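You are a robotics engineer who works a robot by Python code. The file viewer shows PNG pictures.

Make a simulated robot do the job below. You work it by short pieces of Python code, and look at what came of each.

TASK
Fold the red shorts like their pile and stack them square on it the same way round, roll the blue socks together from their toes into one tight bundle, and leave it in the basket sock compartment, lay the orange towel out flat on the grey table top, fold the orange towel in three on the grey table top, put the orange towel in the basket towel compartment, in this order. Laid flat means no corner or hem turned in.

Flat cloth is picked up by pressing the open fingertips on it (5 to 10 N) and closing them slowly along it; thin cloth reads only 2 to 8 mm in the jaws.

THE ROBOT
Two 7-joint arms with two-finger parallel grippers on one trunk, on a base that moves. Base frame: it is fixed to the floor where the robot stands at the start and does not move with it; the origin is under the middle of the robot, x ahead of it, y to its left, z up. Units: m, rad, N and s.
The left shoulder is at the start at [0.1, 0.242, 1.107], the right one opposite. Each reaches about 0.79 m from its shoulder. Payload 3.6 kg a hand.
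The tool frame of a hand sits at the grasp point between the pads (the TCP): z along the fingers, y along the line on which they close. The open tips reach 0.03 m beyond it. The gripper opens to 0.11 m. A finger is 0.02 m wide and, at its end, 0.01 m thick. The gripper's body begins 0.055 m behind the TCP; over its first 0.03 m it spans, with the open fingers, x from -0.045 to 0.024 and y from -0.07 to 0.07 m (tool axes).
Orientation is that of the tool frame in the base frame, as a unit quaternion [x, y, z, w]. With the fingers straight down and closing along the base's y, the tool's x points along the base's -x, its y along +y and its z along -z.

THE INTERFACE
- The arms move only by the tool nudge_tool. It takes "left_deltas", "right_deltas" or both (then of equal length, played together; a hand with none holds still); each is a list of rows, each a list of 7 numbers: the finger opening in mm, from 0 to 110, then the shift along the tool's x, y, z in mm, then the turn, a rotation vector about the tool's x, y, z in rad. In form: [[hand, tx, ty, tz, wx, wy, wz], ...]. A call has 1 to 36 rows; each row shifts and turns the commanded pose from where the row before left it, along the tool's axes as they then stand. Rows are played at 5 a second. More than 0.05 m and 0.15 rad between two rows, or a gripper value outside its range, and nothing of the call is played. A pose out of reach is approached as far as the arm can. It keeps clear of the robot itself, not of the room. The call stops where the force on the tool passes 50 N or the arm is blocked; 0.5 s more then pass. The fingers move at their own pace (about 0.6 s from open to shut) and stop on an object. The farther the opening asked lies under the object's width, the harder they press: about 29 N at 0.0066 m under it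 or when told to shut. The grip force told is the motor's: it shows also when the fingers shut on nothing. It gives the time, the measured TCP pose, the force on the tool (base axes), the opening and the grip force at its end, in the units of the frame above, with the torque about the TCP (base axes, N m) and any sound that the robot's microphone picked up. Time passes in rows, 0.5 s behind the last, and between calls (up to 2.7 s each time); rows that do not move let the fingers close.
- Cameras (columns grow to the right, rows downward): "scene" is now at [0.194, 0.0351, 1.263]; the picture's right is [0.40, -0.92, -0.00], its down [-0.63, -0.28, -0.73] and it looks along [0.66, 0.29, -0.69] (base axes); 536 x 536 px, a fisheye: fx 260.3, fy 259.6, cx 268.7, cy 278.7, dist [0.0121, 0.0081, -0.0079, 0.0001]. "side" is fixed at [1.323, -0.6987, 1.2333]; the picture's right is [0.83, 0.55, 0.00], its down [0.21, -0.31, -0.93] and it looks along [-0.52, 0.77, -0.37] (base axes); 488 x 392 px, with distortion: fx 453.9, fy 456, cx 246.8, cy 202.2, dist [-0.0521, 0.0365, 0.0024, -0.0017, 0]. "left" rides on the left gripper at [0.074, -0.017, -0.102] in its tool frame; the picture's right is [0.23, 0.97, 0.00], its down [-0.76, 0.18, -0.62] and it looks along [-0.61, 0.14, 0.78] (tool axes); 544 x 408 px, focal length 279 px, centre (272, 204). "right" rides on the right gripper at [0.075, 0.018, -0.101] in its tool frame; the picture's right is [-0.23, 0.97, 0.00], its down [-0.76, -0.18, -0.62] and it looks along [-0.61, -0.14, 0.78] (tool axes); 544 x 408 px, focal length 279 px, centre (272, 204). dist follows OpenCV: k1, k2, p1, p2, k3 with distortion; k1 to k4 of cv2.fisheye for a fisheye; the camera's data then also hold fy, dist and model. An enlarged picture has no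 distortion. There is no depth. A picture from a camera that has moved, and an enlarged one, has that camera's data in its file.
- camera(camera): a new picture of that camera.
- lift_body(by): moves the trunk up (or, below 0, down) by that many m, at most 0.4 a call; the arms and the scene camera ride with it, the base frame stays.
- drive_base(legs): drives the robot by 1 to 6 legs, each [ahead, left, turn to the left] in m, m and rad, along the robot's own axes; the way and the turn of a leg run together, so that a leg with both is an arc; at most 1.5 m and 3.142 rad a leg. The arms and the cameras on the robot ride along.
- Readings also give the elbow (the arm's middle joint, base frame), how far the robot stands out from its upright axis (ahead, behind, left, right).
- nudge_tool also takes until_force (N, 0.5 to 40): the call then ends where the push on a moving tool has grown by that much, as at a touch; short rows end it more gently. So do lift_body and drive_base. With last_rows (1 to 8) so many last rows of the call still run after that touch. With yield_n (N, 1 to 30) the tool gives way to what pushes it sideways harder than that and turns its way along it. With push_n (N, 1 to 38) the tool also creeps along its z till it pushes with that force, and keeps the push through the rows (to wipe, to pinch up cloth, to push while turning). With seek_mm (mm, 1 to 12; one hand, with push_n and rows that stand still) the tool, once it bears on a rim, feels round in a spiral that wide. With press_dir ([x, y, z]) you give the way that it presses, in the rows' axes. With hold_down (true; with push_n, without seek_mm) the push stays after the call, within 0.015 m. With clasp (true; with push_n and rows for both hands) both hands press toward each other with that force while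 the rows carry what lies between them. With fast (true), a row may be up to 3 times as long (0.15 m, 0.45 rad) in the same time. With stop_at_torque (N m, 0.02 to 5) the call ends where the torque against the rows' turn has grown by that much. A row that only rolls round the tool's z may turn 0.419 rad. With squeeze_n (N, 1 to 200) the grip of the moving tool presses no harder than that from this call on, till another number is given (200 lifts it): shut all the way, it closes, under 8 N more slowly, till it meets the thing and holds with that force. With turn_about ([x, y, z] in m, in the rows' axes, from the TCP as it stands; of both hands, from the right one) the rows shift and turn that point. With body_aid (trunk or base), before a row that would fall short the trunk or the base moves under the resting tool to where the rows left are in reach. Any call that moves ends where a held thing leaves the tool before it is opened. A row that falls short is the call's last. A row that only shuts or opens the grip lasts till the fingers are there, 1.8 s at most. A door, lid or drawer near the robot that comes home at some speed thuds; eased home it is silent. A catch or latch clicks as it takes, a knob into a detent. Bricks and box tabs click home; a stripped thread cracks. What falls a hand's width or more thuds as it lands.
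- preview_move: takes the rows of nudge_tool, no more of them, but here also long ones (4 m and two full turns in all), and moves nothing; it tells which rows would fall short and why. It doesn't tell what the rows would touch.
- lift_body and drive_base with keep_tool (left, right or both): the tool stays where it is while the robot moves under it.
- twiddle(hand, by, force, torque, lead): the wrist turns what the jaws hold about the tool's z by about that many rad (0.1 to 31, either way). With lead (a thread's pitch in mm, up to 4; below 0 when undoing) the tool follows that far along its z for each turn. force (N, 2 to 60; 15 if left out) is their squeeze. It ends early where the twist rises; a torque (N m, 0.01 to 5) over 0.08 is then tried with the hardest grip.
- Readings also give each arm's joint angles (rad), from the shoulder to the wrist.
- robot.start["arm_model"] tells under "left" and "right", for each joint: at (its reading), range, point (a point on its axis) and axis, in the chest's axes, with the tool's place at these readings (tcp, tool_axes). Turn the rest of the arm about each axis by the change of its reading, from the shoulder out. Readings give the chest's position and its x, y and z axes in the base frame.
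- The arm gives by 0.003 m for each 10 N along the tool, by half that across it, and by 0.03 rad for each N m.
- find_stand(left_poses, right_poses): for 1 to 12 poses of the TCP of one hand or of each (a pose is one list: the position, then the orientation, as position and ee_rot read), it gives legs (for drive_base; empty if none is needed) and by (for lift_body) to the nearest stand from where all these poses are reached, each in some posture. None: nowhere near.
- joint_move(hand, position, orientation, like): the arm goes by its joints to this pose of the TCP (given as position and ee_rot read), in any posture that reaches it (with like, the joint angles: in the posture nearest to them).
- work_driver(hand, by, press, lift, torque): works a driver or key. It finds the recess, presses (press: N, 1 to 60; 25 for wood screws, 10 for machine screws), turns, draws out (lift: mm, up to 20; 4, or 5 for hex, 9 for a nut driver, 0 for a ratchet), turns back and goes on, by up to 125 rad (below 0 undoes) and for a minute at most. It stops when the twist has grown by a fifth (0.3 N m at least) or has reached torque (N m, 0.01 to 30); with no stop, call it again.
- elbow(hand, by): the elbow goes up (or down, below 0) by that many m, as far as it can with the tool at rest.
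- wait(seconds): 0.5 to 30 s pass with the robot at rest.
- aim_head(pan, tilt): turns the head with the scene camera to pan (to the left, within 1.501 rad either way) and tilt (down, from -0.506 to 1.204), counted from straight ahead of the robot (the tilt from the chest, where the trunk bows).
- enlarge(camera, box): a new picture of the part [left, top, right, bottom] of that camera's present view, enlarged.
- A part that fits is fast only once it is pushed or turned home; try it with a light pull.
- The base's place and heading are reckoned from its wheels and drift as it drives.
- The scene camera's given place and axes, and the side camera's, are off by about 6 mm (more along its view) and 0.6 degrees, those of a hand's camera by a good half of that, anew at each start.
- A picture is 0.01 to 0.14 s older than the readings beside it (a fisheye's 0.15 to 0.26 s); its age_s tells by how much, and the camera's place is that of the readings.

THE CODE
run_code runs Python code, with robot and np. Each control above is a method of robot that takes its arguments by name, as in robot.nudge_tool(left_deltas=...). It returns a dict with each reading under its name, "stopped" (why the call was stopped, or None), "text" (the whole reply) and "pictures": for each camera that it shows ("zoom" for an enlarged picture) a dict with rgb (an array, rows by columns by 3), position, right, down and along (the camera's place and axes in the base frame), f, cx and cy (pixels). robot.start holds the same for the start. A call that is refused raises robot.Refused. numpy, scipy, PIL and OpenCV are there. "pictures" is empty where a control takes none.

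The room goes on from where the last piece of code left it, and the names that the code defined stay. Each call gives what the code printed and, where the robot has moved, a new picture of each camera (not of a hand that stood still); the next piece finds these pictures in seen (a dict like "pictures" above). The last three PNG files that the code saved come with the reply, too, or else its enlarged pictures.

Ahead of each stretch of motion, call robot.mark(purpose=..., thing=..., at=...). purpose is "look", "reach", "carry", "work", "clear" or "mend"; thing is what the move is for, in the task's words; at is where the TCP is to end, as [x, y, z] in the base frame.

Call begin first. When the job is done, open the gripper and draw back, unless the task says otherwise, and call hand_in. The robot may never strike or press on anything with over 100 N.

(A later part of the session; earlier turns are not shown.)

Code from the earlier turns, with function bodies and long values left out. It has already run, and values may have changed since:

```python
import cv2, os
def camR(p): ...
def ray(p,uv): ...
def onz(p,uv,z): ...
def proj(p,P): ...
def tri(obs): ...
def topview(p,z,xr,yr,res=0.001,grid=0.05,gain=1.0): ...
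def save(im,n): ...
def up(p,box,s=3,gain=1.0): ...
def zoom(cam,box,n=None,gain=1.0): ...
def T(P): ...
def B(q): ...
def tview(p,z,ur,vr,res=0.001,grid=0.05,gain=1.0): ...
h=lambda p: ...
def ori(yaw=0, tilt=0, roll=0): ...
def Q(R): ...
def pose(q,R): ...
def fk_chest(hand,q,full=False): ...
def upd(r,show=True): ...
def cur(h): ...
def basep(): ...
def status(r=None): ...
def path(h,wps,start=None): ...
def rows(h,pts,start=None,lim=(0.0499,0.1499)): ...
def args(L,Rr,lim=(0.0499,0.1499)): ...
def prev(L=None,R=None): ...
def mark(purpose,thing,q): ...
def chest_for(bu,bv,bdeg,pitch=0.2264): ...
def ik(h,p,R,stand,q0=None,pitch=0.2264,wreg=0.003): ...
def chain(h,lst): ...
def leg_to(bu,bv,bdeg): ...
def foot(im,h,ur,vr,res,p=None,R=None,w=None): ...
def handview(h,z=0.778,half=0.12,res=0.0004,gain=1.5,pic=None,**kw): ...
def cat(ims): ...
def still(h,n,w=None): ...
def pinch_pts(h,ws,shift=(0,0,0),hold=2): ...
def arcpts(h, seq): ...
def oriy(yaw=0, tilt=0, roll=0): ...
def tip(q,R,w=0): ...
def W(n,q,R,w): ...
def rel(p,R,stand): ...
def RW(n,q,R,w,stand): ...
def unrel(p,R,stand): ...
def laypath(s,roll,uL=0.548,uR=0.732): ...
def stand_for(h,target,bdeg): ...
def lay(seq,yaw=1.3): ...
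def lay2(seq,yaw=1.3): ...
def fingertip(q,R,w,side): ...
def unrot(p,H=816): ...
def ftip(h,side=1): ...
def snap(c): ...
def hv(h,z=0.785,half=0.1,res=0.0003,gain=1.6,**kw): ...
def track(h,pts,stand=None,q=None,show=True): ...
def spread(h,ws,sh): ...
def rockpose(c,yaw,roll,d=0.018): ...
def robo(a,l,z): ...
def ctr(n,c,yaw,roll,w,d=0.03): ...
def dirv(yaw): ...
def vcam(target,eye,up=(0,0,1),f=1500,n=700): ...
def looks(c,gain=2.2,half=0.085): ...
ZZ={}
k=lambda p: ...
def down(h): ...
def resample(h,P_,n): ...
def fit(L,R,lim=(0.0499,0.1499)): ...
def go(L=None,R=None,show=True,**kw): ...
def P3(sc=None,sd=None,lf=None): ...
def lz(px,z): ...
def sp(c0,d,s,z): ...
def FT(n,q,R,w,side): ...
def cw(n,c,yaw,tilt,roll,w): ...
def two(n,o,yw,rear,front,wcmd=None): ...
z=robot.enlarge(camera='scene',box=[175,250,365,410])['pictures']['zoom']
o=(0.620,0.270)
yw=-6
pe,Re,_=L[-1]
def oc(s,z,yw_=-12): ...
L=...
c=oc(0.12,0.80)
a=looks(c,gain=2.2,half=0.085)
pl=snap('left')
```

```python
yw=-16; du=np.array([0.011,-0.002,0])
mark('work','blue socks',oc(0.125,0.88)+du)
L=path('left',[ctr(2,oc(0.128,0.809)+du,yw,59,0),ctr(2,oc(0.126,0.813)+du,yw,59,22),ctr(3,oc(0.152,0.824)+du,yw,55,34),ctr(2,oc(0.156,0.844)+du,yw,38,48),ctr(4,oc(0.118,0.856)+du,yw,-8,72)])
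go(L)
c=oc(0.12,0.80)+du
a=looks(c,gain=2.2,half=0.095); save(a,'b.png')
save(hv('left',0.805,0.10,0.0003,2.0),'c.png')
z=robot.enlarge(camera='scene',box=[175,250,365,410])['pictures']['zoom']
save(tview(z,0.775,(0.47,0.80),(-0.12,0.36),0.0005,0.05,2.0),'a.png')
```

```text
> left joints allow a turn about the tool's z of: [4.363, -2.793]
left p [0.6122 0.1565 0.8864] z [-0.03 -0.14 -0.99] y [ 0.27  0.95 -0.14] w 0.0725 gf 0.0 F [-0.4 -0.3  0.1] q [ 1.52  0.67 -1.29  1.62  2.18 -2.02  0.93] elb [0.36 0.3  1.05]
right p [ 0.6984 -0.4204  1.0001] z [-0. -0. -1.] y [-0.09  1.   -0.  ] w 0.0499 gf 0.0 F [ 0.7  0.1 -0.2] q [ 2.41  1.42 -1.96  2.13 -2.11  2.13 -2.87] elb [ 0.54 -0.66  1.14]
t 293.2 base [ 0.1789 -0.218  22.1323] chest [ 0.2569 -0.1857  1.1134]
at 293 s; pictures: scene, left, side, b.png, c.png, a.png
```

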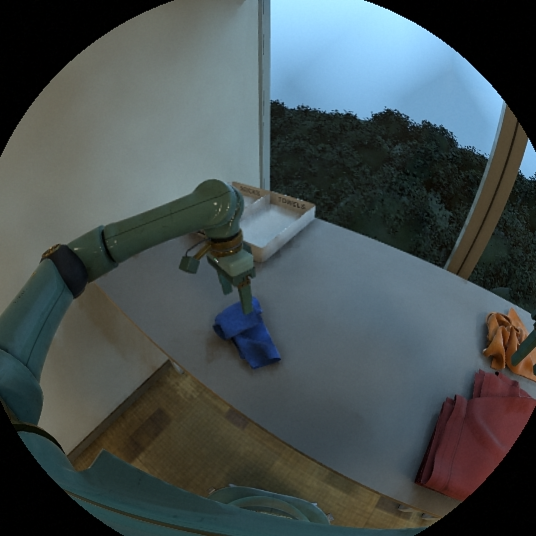

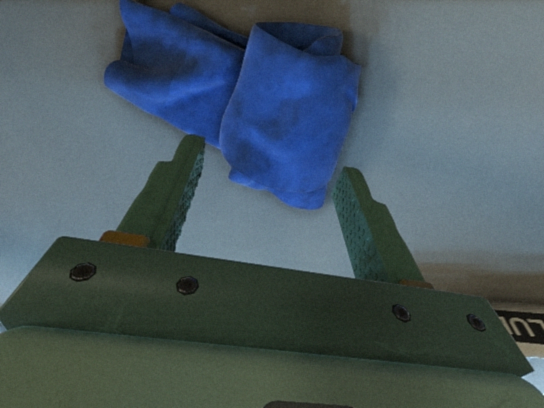

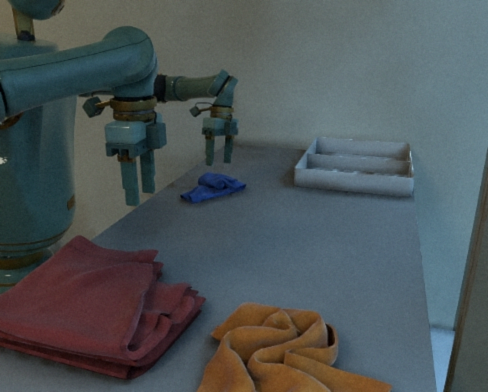

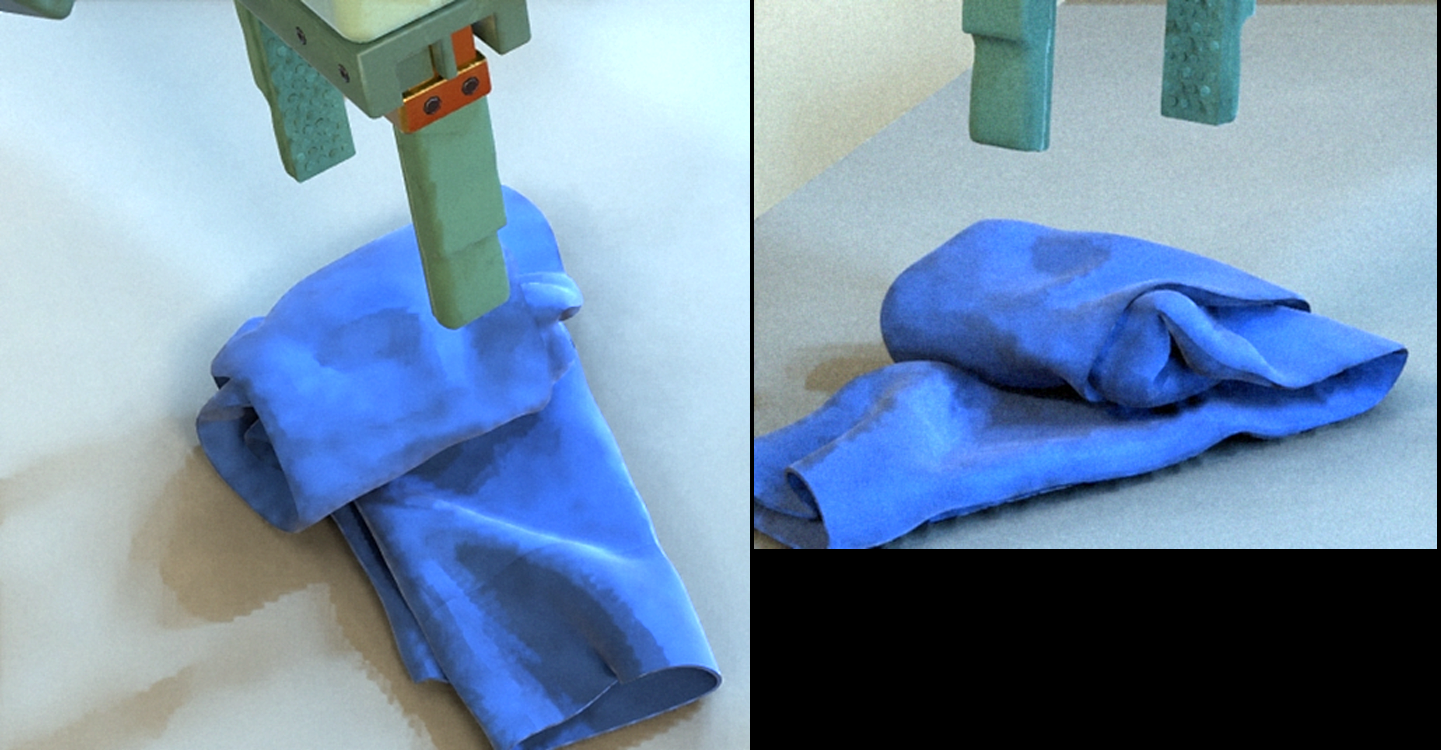

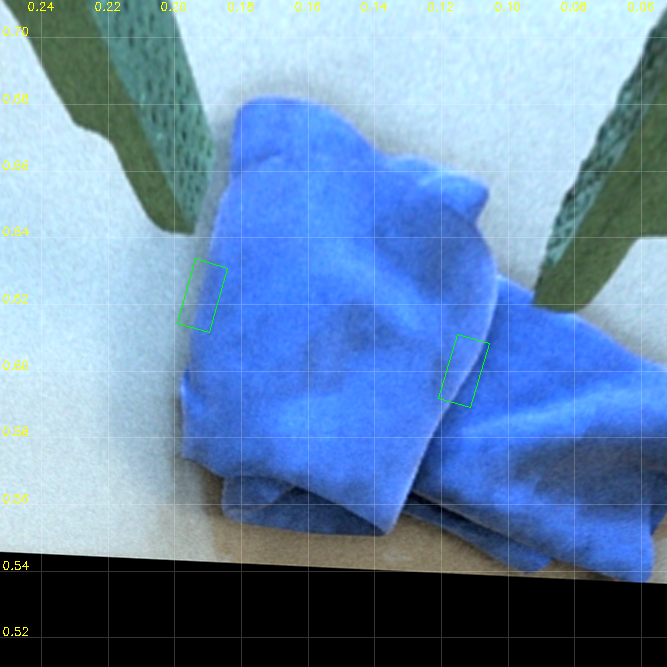

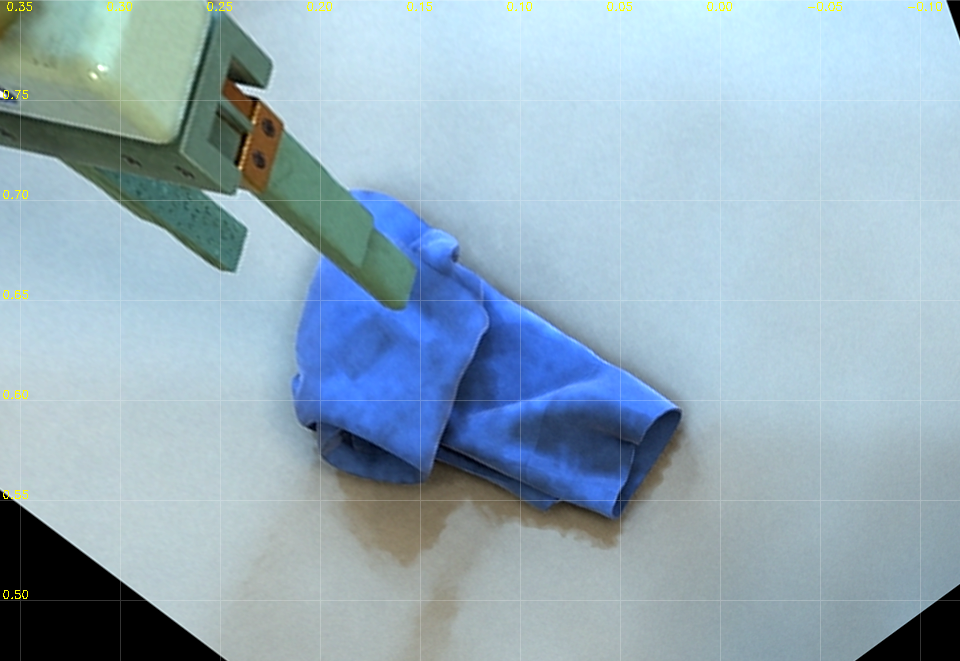

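```python
o=(0.620,0.191); yw=-14
L=path('left',[two(4,o,yw,(-0.014,0.800),(0.052,0.846)),two(2,o,yw,(-0.007,0.7865),(0.057,0.830)),two(3,o,yw,(0.022,0.7865),(0.058,0.813)),two(3,o,yw,(0.044,0.7865),(0.056,0.797),14)])
pe,Re,_=L[-1]; L+=[(pe,Re,0)]*2
cc=pe+0.03*T(Re[:,2]); print(cc)
def oc(s,z,yw_=-18): 
    d_=-dirv(yw_); return np.array([cc[0]+(s-0.05)*d_[0],cc[1]+(s-0.05)*d_[1],z])
L2=path('left',[ctr(3,oc(0.056,0.820),-15,-22,0),ctr(4,oc(0.074,0.837),-17,12,0),ctr(4,oc(0.100,0.833),-20,44,0),ctr(4,oc(0.135,0.813),-21,58,0)],start=L[-1])
mark('work','blue socks',L2[-1][0])
tr=track('left',L+L2); print([ (np.round(t_[0],2),round(t_[1],4)) for t_ in (tr[5],tr[13],tr[-1])])
prev(L+L2); go(L+L2)
a=looks(oc(0.125,0.80),gain=2.2,half=0.095); save(a,'b.png')
pl=snap('left'); save(np.clip(cv2.resize(pl['rgb'],None,fx=2,fy=2,interpolation=cv2.INTER_CUBIC)*2.4,0,255).astype(np.uint8),'c.png')
```

```text
[0.6079 0.1425 0.7917]
[(array([ 1.36,  0.62, -1.15,  1.17,  2.46, -2.03,  0.55]), np.float64(0.0)), (array([ 1.3 ,  0.59, -1.13,  1.12,  2.52, -2.01,  0.5 ]), np.float64(0.0)), (array([ 1.83, -0.07, -2.2 ,  1.85,  2.05, -2.48,  2.23]), np.float64(0.0))]
PREVIEW: every row is in reach
  > left joints allow a turn about the tool's z of: [5.411, -0.873]
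left p [0.5723 0.0375 0.8282] z [ 0.3   0.79 -0.53] y [0.19 0.49 0.85] w 0.0108 gf 28.9 F [-0.3 -0.2  0.2] q [ 1.82 -0.07 -2.2   1.85  2.05 -2.48  2.23] elb [0.49 0.12 1.1 ]
right p [ 0.6985 -0.4203  1.    ] z [-0. -0. -1.] y [-0.09  1.   -0.  ] w 0.0499 gf 0.1 F [ 0.5 -0.1  0. ] q [ 2.41  1.42 -1.96  2.13 -2.11  2.12 -2.87] elb [ 0.54 -0.66  1.14]
t 300.2 base [ 0.1789 -0.218  22.1323] chest [ 0.2571 -0.1857  1.1136]
at 300 s; pictures: scene, left, side, b.png, c.png
```

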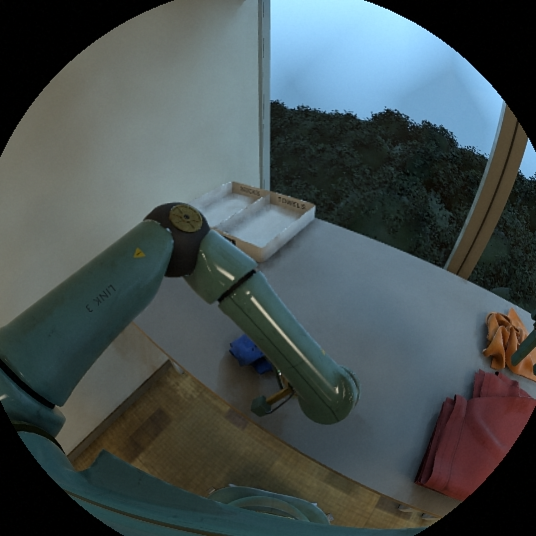

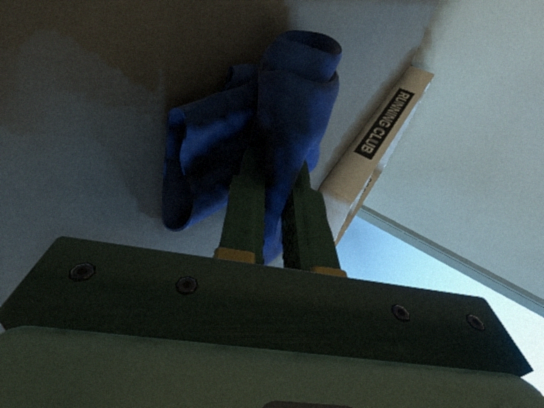

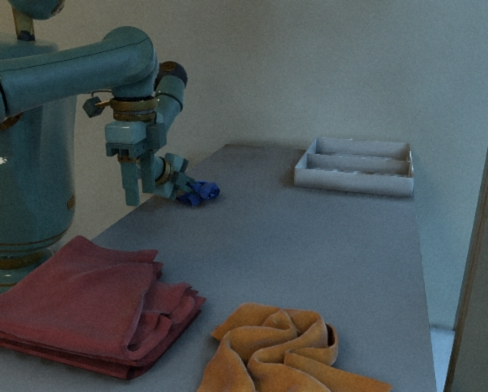

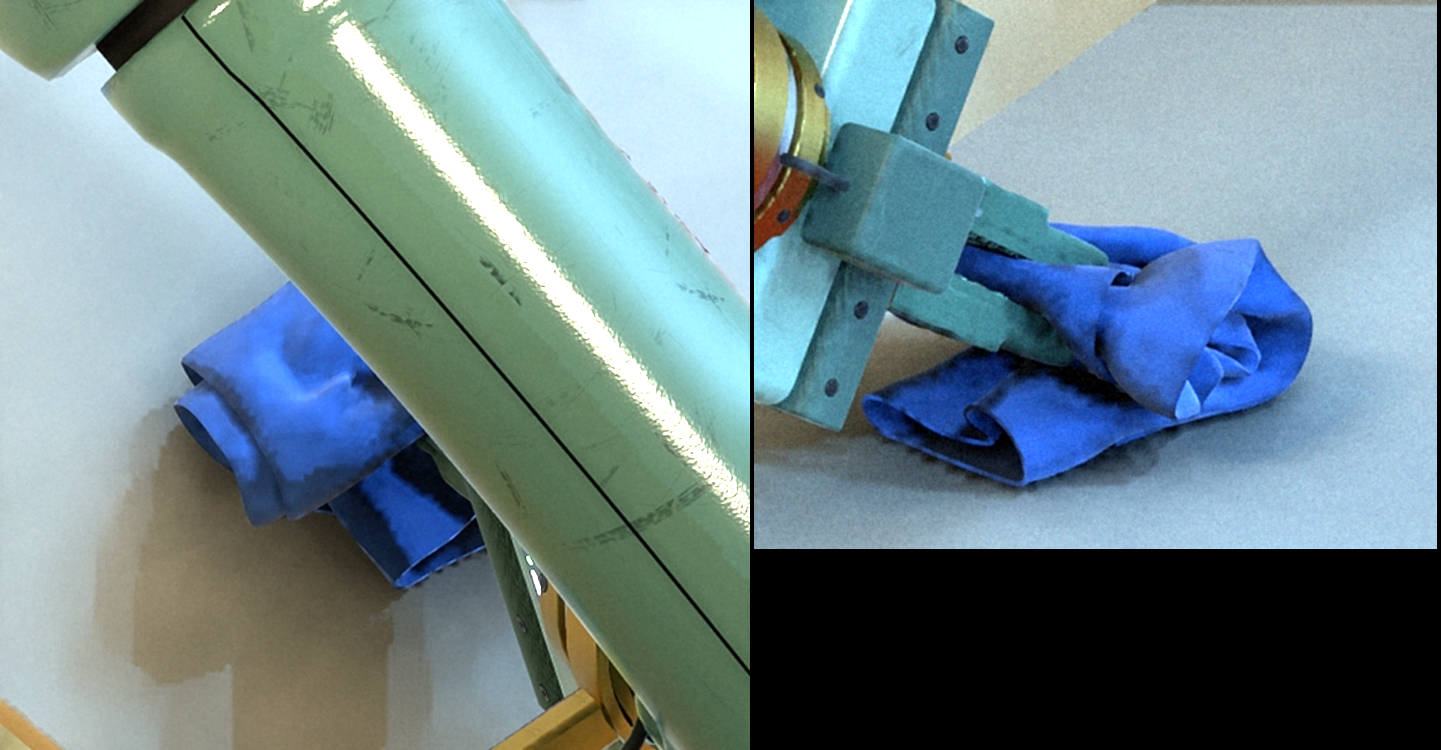

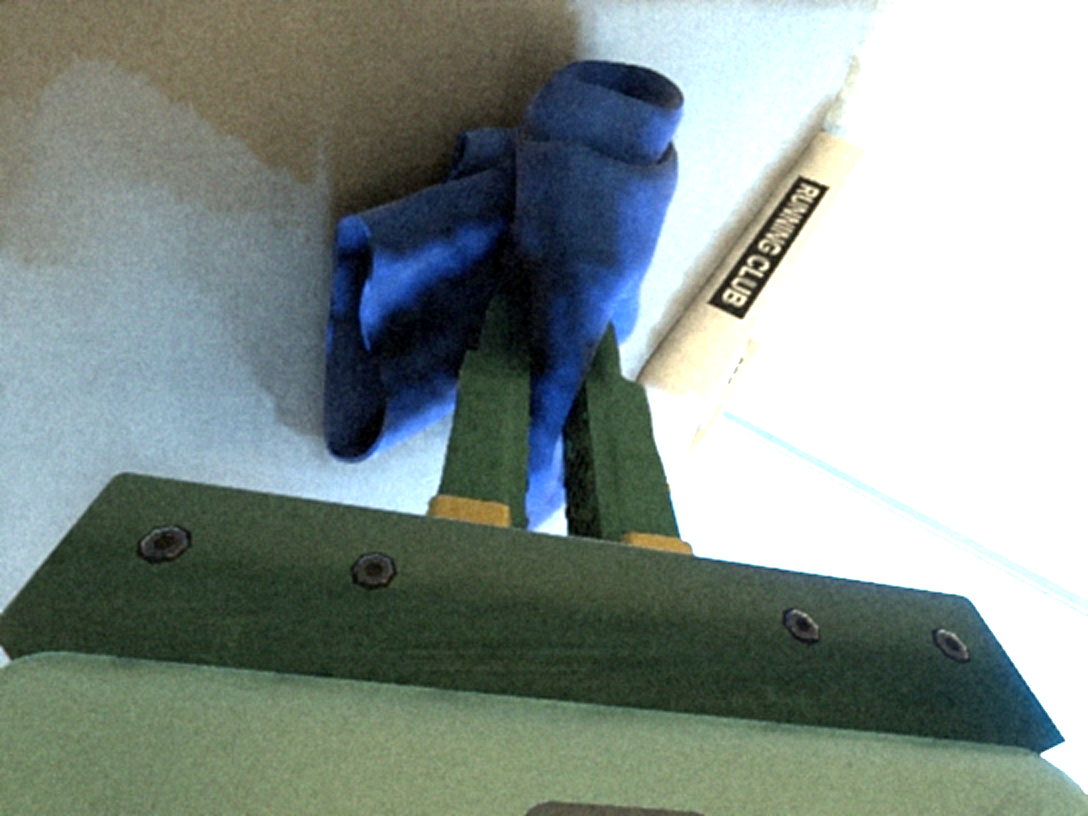

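```python
yw=-21
mark('work','blue socks',oc(0.135,0.89))
L=path('left',[ctr(2,oc(0.144,0.809),yw,58,0),ctr(2,oc(0.141,0.814),yw,58,26),ctr(3,oc(0.170,0.826),yw,54,38),ctr(2,oc(0.174,0.848),yw,36,56),ctr(4,oc(0.140,0.860),yw,0,96)])
prev(L); go(L)
c=oc(0.135,0.80)
a=looks(c,gain=2.2,half=0.095); save(a,'b.png')
save(hv('left',0.805,0.10,0.0003,2.0),'c.png')
```

```text
PREVIEW: every row is in reach
  > left joints allow a turn about the tool's z of: [4.712, -2.443]
left p [0.5804 0.0569 0.8903] z [-0. -0. -1.] y [ 0.36  0.93 -0.  ] w 0.0960 gf 0.0 F [-0.1 -0.7  0.1] q [ 1.51  0.52 -1.32  1.9   2.13 -2.17  1.33] elb [0.39 0.27 1.04]
right p [ 0.6986 -0.4206  0.9999] z [-0. -0. -1.] y [-0.09  1.   -0.  ] w 0.0499 gf 0.1 F [ 0.5  0.  -0.2] q [ 2.41  1.42 -1.96  2.13 -2.11  2.13 -2.87] elb [ 0.54 -0.66  1.14]
t 303.5 base [ 0.1789 -0.218  22.1323] chest [ 0.2573 -0.1859  1.1129]
at 303 s; pictures: scene, left, side, b.png, c.png
```

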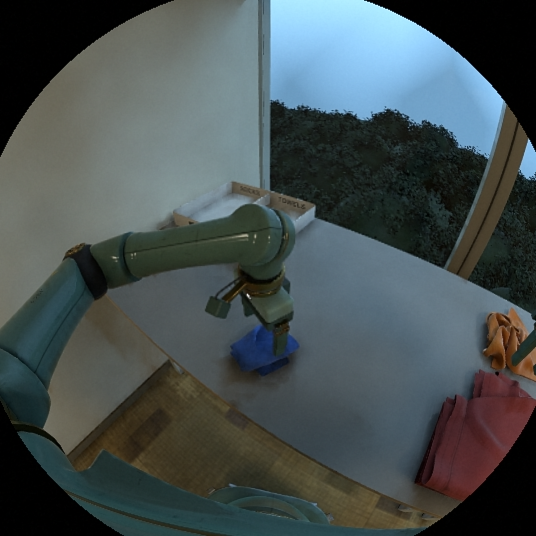

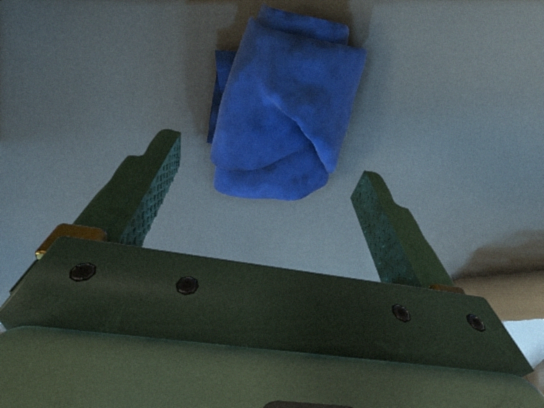

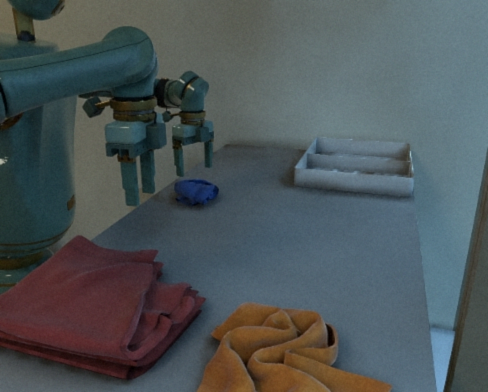

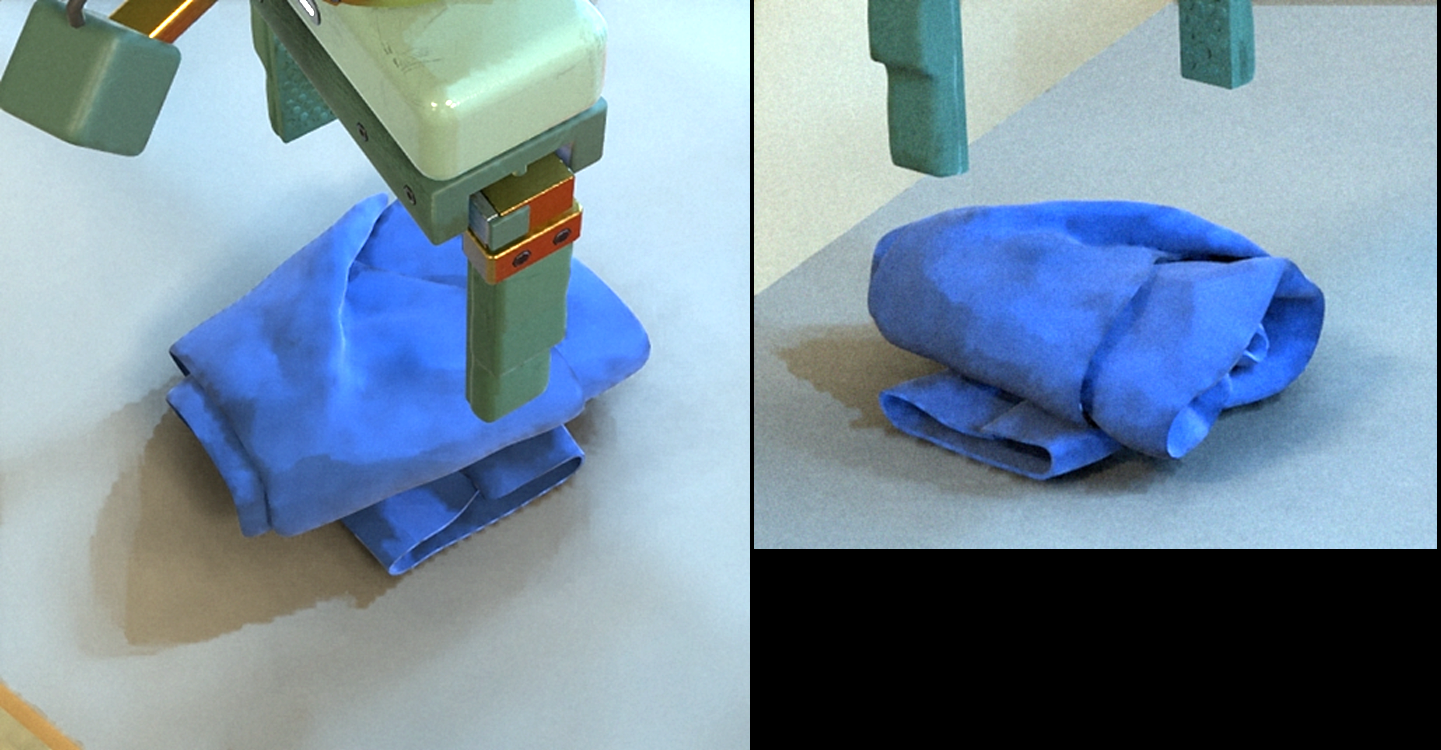

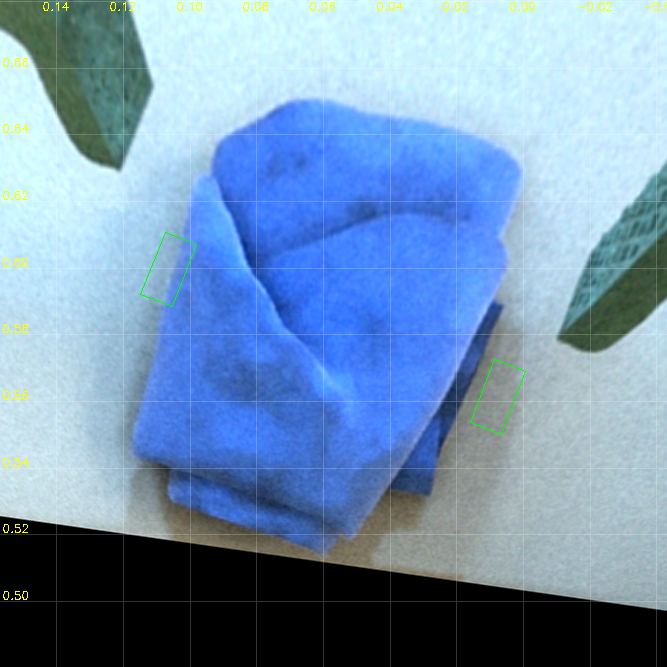

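```python
z=robot.enlarge(camera='side',box=[280,120,430,215])['pictures']['zoom']; ZZ['side']=z
save(np.clip(cv2.resize(z['rgb'],None,fx=2,fy=2,interpolation=cv2.INTER_CUBIC)*1.8,0,255).astype(np.uint8),'a.png')
print(robot.start['arm_model']['left']['range'])
for st in [(0.22,0.10,22),(0.24,0.12,10),(0.24,0.18,0),(0.24,0.05,22),(0.22,0.15,15)]:
    pts=[ctr(1,(0.70+0.25*f,0.35+0.2*f,0.93-0.13*f**3),-18+108*min(1,f*1.3),-38,0)[1:] for f in np.linspace(0,1,8)]
    tr=track('left',pts,stand=st); t_=tr[-1]
    print(st,np.round(t_[0],2),round(t_[1],4),round(t_[2],3),t_[3].round(2),t_[4].round(2))
```

```text
[[-1.15192, 2.96706], [-0.40143, 2.56563], [-2.56563, 2.56563], [0.03491, 2.51327], [-2.86234, 2.86234], [-2.86234, 2.86234], [-3.00197, 3.00197]]
(0.22, 0.1, 22) [ 1.53  0.01 -1.15  0.19  1.49 -0.79  1.48] 0.0221 0.064 [0.52 0.45 1.04] [0.79 0.54 0.97]
(0.24, 0.12, 10) [ 1.3   0.54 -0.98  0.96  1.25 -1.07  2.  ] 0.0 0.0 [0.53 0.56 0.99] [0.81 0.55 0.97]
(0.24, 0.18, 0) [ 1.17  0.83 -0.98  1.34  1.17 -1.13  2.36] 0.0 0.0 [0.54 0.63 0.99] [0.81 0.55 0.97]
(0.24, 0.05, 22) [ 1.53  0.09 -1.12  0.19  1.57 -0.82  1.37] 0.0206 0.062 [0.53 0.43 1.04] [0.79 0.54 0.97]
(0.22, 0.15, 15) [ 1.41  0.23 -1.    0.61  1.23 -0.99  1.86] 0.0 0.0 [0.53 0.53 1.01] [0.81 0.55 0.97]
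at 303 s; pictures: a.png
```

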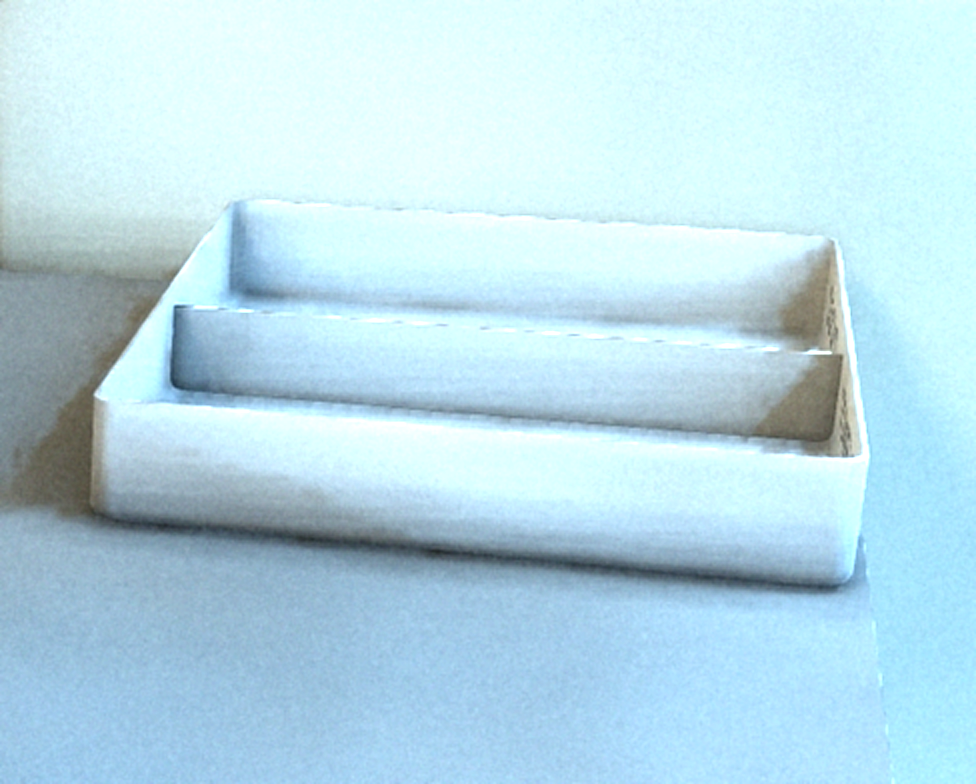

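```python
o=(0.591,0.105); yw=-18
L=path('left',[two(4,o,yw,(-0.016,0.802),(0.054,0.850)),two(2,o,yw,(-0.008,0.7860),(0.060,0.834)),two(3,o,yw,(0.024,0.7860),(0.061,0.814)),two(3,o,yw,(0.044,0.7860),(0.060,0.799),18)])
pe,Re,_=L[-1]; L+=[(pe,Re,0)]*3
mark('reach','blue socks',pe)
cc=pe+0.03*T(Re[:,2]); print(cc, np.degrees(np.arccos(-Re[2,2])))
go(L,show=False,squeeze_n=12); status()
L=path('left',[ctr(4,cc+[0.004,0.004,0.05],yw+4,-39,0),ctr(5,cc+[0.04,0.03,0.115],yw+35,-39,0)])
mark('carry','blue socks',L[-1][0])
go(L)
a=looks(cc+[0.04,0.03,0.10],gain=2.2,half=0.105); save(a,'b.png')
```

```text
[0.5749 0.0555 0.7925] 39.0938588862295
left p [0.5815 0.0736 0.8169] z [-0.2  -0.6  -0.78] y [ 0.24  0.74 -0.63] w 0.0149 gf 10.5 F [-0.6 -0.3  1.6] q [ 1.14  0.57 -1.03  1.5   2.35 -1.96  0.74] elb [0.34 0.27 0.95]
right p [ 0.6987 -0.4209  1.    ] z [-0. -0. -1.] y [-0.09  1.   -0.  ] w 0.0499 gf 0.2 F [0.3 0.  0. ] q [ 2.41  1.42 -1.96  2.13 -2.11  2.13 -2.87] elb [ 0.54 -0.66  1.14]
t 308.9 base [ 0.1789 -0.218  22.1323] chest [ 0.2569 -0.1857  1.1133]
  > left joints allow a turn about the tool's z of: [4.887, -2.443]
left p [0.6081 0.1032 0.9304] z [ 0.19 -0.6  -0.78] y [-0.23  0.74 -0.63] w 0.0142 gf 10.7 F [-0.3 -0.   0. ] q [ 1.26  0.77 -0.93  1.77  2.22 -1.67  1.28] elb [0.31 0.31 1.  ]
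right p [ 0.6987 -0.4208  1.    ] z [-0. -0. -1.] y [-0.09  1.   -0.  ] w 0.0499 gf 0.1 F [ 0.1 -0.2 -0.2] q [ 2.41  1.42 -1.96  2.13 -2.11  2.13 -2.87] elb [ 0.54 -0.66  1.14]
t 311.1 base [ 0.1789 -0.2181 22.1323] chest [ 0.2569 -0.1856  1.1135]
at 311 s; pictures: scene, left, side, b.png
```

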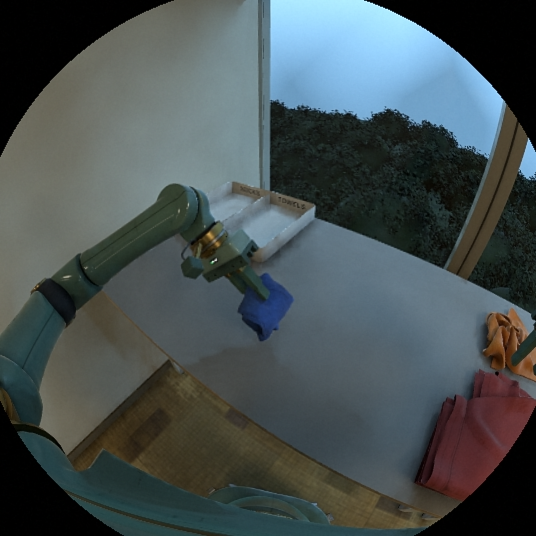

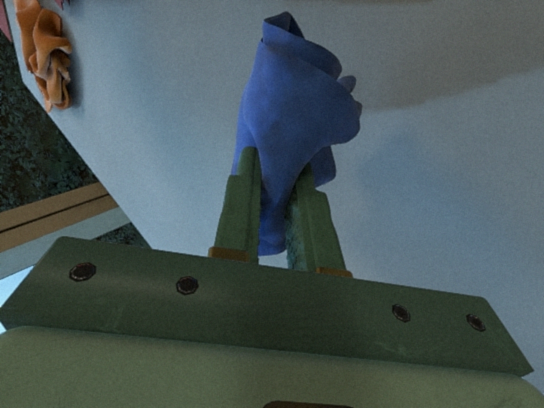

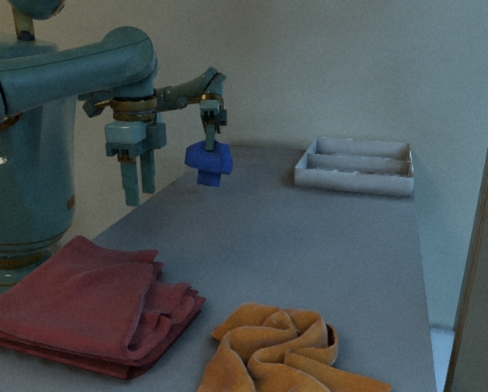

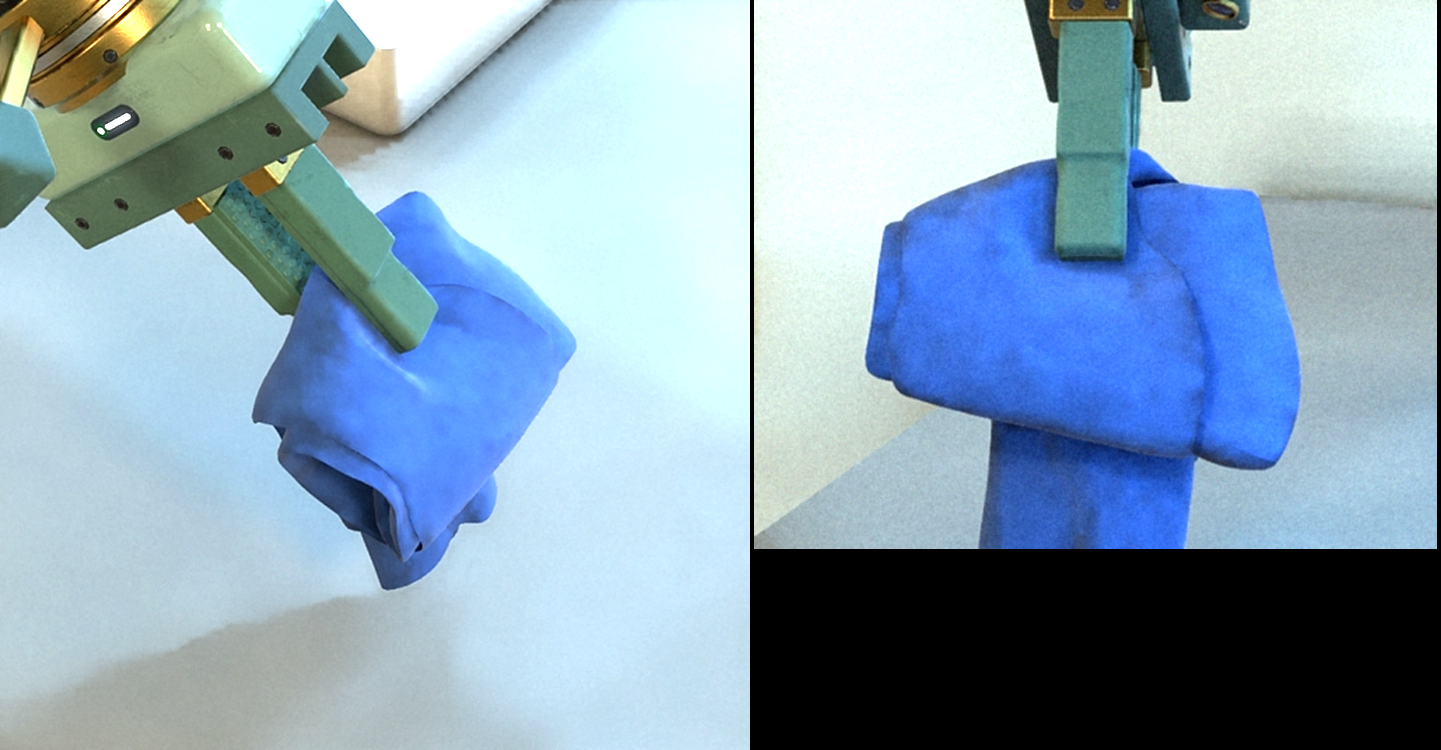

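```python
st=(0.245,0.10,0)
pts=[ctr(1,c_,y_,r_,0)[1:] for c_,y_,r_ in [((0.75,0.3,0.95),40,-39),((0.82,0.42,0.97),70,-39),((0.88,0.48,0.97),85,-42),((1.03,0.55,0.89),90,-48),((0.975,0.55,0.80),90,-40),((0.95,0.55,0.86),90,-35)]]
for t_ in track('left',pts,stand=st): print(np.round(t_[0],2),round(t_[1],4),round(t_[2],3),t_[3].round(2),t_[4].round(2))
_,pp,RR,_=ctr(1,(0.84,0.42,0.975),75,-41,0); p1,R1=rel(pp,RR,st); print(p1)
L=path('left',[(10,p1,R1,0)]); prev(L)
print(leg_to(*st))
```

```text
[ 1.19  1.15 -0.81  2.22  1.83 -1.41  2.07] 0.0 0.0 [0.48 0.62 1.04] [0.66 0.41 1.12]
[ 1.23  1.23 -0.79  2.03  1.69 -1.46  2.37] 0.0 0.0 [0.46 0.63 1.06] [0.69 0.47 1.14]
[ 1.26  1.14 -0.8   1.82  1.51 -1.46  2.48] 0.0 0.0 [0.49 0.62 1.05] [0.73 0.49 1.13]
[ 1.36  0.74 -0.86  0.93  1.29 -0.99  1.89] 0.0 0.0 [0.58 0.54 1.02] [0.87 0.55 1.04]
[ 1.18  0.83 -0.9   1.07  1.3  -0.99  1.98] 0.0 0.0 [0.54 0.56 0.99] [0.83 0.55 0.97]
[ 1.27  0.92 -0.9   1.23  1.44 -1.27  2.13] 0.0 0.0 [0.54 0.58 1.02] [0.82 0.55 1.04]
[0.59   0.3001 0.9976]
PREVIEW: every row is in reach
[0.1266917598426133, 0.30133940538933984, -0.386281343602805]
at 312 s; pictures: scene, side
```

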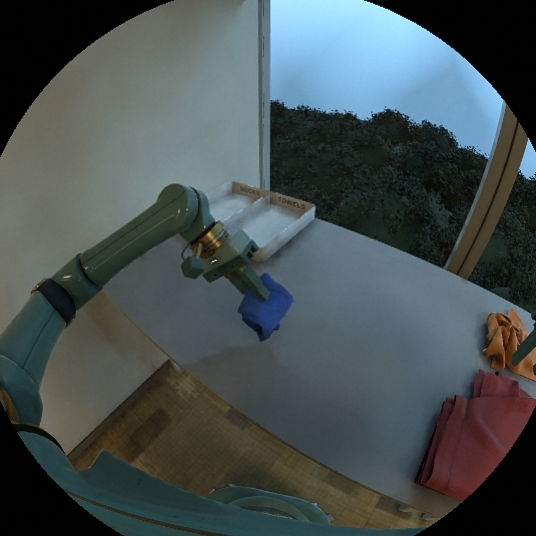

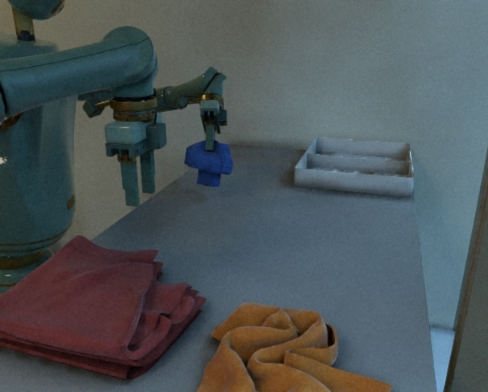

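```python
st=(0.245,0.04,-4)
pts=[ctr(1,c_,y_,r_,0)[1:] for c_,y_,r_ in [((0.75,0.3,0.95),40,-39),((0.88,0.40,0.975),75,-41),((0.95,0.50,0.95),90,-44),((1.03,0.55,0.89),95,-48),((0.975,0.55,0.80),93,-40),((0.95,0.55,0.86),93,-35)]]
for t_ in track('left',pts,stand=st): print(np.round(t_[0],2),round(t_[1],4),round(t_[2],3),t_[3].round(2),t_[4].round(2))
_,pp,RR,_=ctr(1,(0.88,0.39,0.975),72,-41,0); p1,R1=rel(pp,RR,st); print(p1)
mark('carry','blue socks',pp)
go(path('left',[(11,p1,R1,0)]),show=False)
r=robot.drive_base(legs=[leg_to(*st)]); upd(r); print(r['stopped'])
z=robot.enlarge(camera='scene',box=[170,170,370,330])['pictures']['zoom']; ZZ['scene']=z
save(np.clip(cv2.resize(z['rgb'],None,fx=2,fy=2,interpolation=cv2.INTER_CUBIC)*1.5,0,255).astype(np.uint8),'a.png')
```

```text
[ 1.21  1.51 -0.91  2.2   1.99 -1.14  1.73] 0.0 0.0 [0.43 0.58 1.1 ] [0.66 0.41 1.12]
[ 1.35  1.3  -0.93  1.84  1.67 -1.32  2.26] 0.0 0.0 [0.49 0.56 1.08] [0.74 0.44 1.14]
[ 1.34  1.19 -0.93  1.45  1.49 -1.19  2.2 ] 0.0 0.0 [0.52 0.54 1.06] [0.8  0.5  1.11]
[ 1.38  0.9  -0.94  0.85  1.41 -0.9   1.83] 0.0 0.0 [0.58 0.49 1.04] [0.87 0.54 1.04]
[ 1.19  0.98 -0.97  0.97  1.47 -0.88  1.84] 0.0 0.0 [0.55 0.51 1.01] [0.83 0.54 0.97]
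[ 1.29  1.09 -0.98  1.14  1.56 -1.16  2.  ] 0.0 0.0 [0.53 0.53 1.04] [0.82 0.54 1.04]
[0.5754 0.3731 0.9976]
left p [0.8665 0.3936 0.9975] z [ 0.62 -0.21 -0.75] y [-0.71  0.24 -0.66] w 0.0142 gf 10.6 F [-0.1 -0.2 -0.3] q [ 1.22  1.27 -0.77  1.83  1.69 -1.36  2.21] elb [0.5  0.56 1.07]
right p [ 0.6186 -0.3711  1.0001] z [-0. -0. -1.] y [ 0.37  0.93 -0.  ] w 0.0499 gf 0.1 F [ 0.2 -0.3 -0.1] q [ 2.41  1.42 -1.96  2.13 -2.11  2.13 -2.87] elb [ 0.37 -0.51  1.14]
t 316.8 base [ 0.2503  0.0443 -4.7394] chest [0.3301 0.038  1.1135]
None
at 317 s; pictures: scene, right, left, side, a.png
```

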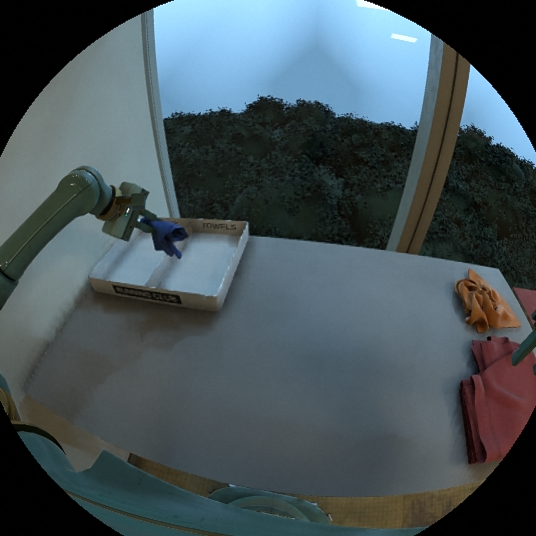

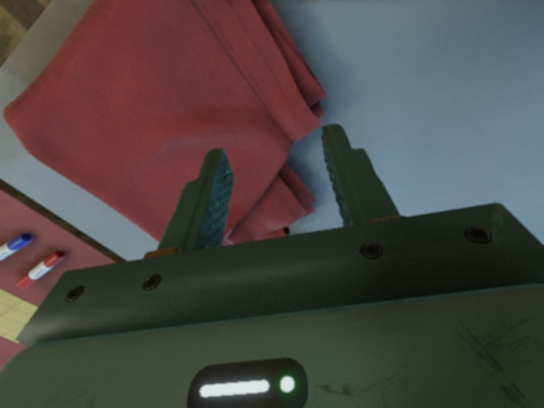

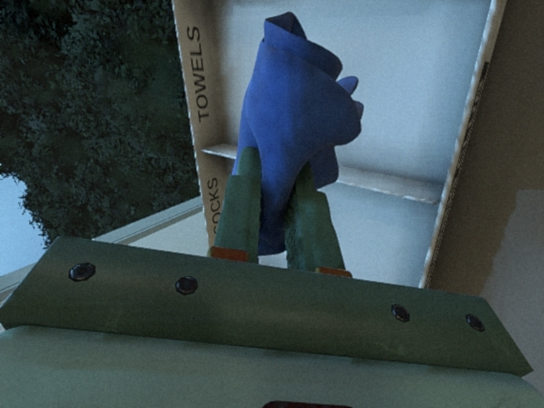

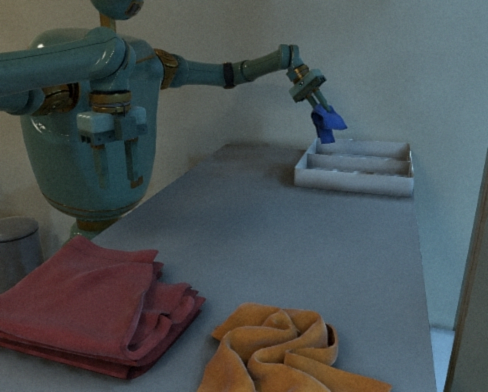

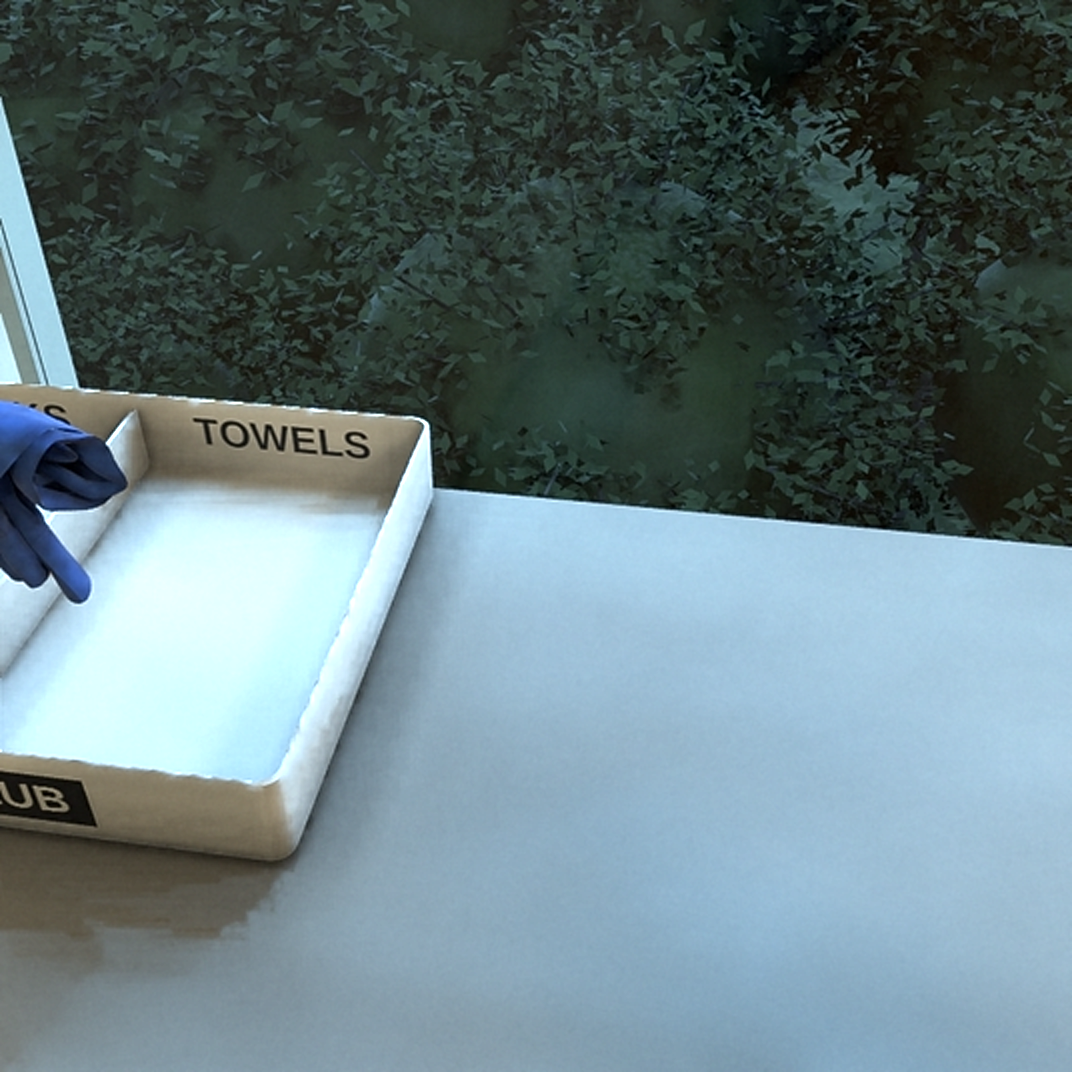

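```python
z=robot.enlarge(camera='scene',box=[80,175,260,325])['pictures']['zoom']; ZZ['scene']=z
save(np.clip(cv2.resize(z['rgb'],None,fx=2,fy=2,interpolation=cv2.INTER_CUBIC)*1.5,0,255).astype(np.uint8),'a.png')
save(cat([np.array(tview(z,0.835,(0.76,1.22),(0.18,0.72),0.0008,0.05,1.6)),np.array(tview(snap('left'),0.835,(0.76,1.22),(0.18,0.72),0.0008,0.05,1.6))]),'b.png')
p,R=cur('left'); c=p+0.03*T(R[:,2]); print(c)
save(looks(c+[0,0,-0.03],gain=2.2,half=0.10),'c.png')
```

```text
[0.8851 0.3872 0.9749]
at 321 s; pictures: a.png, b.png, c.png
```

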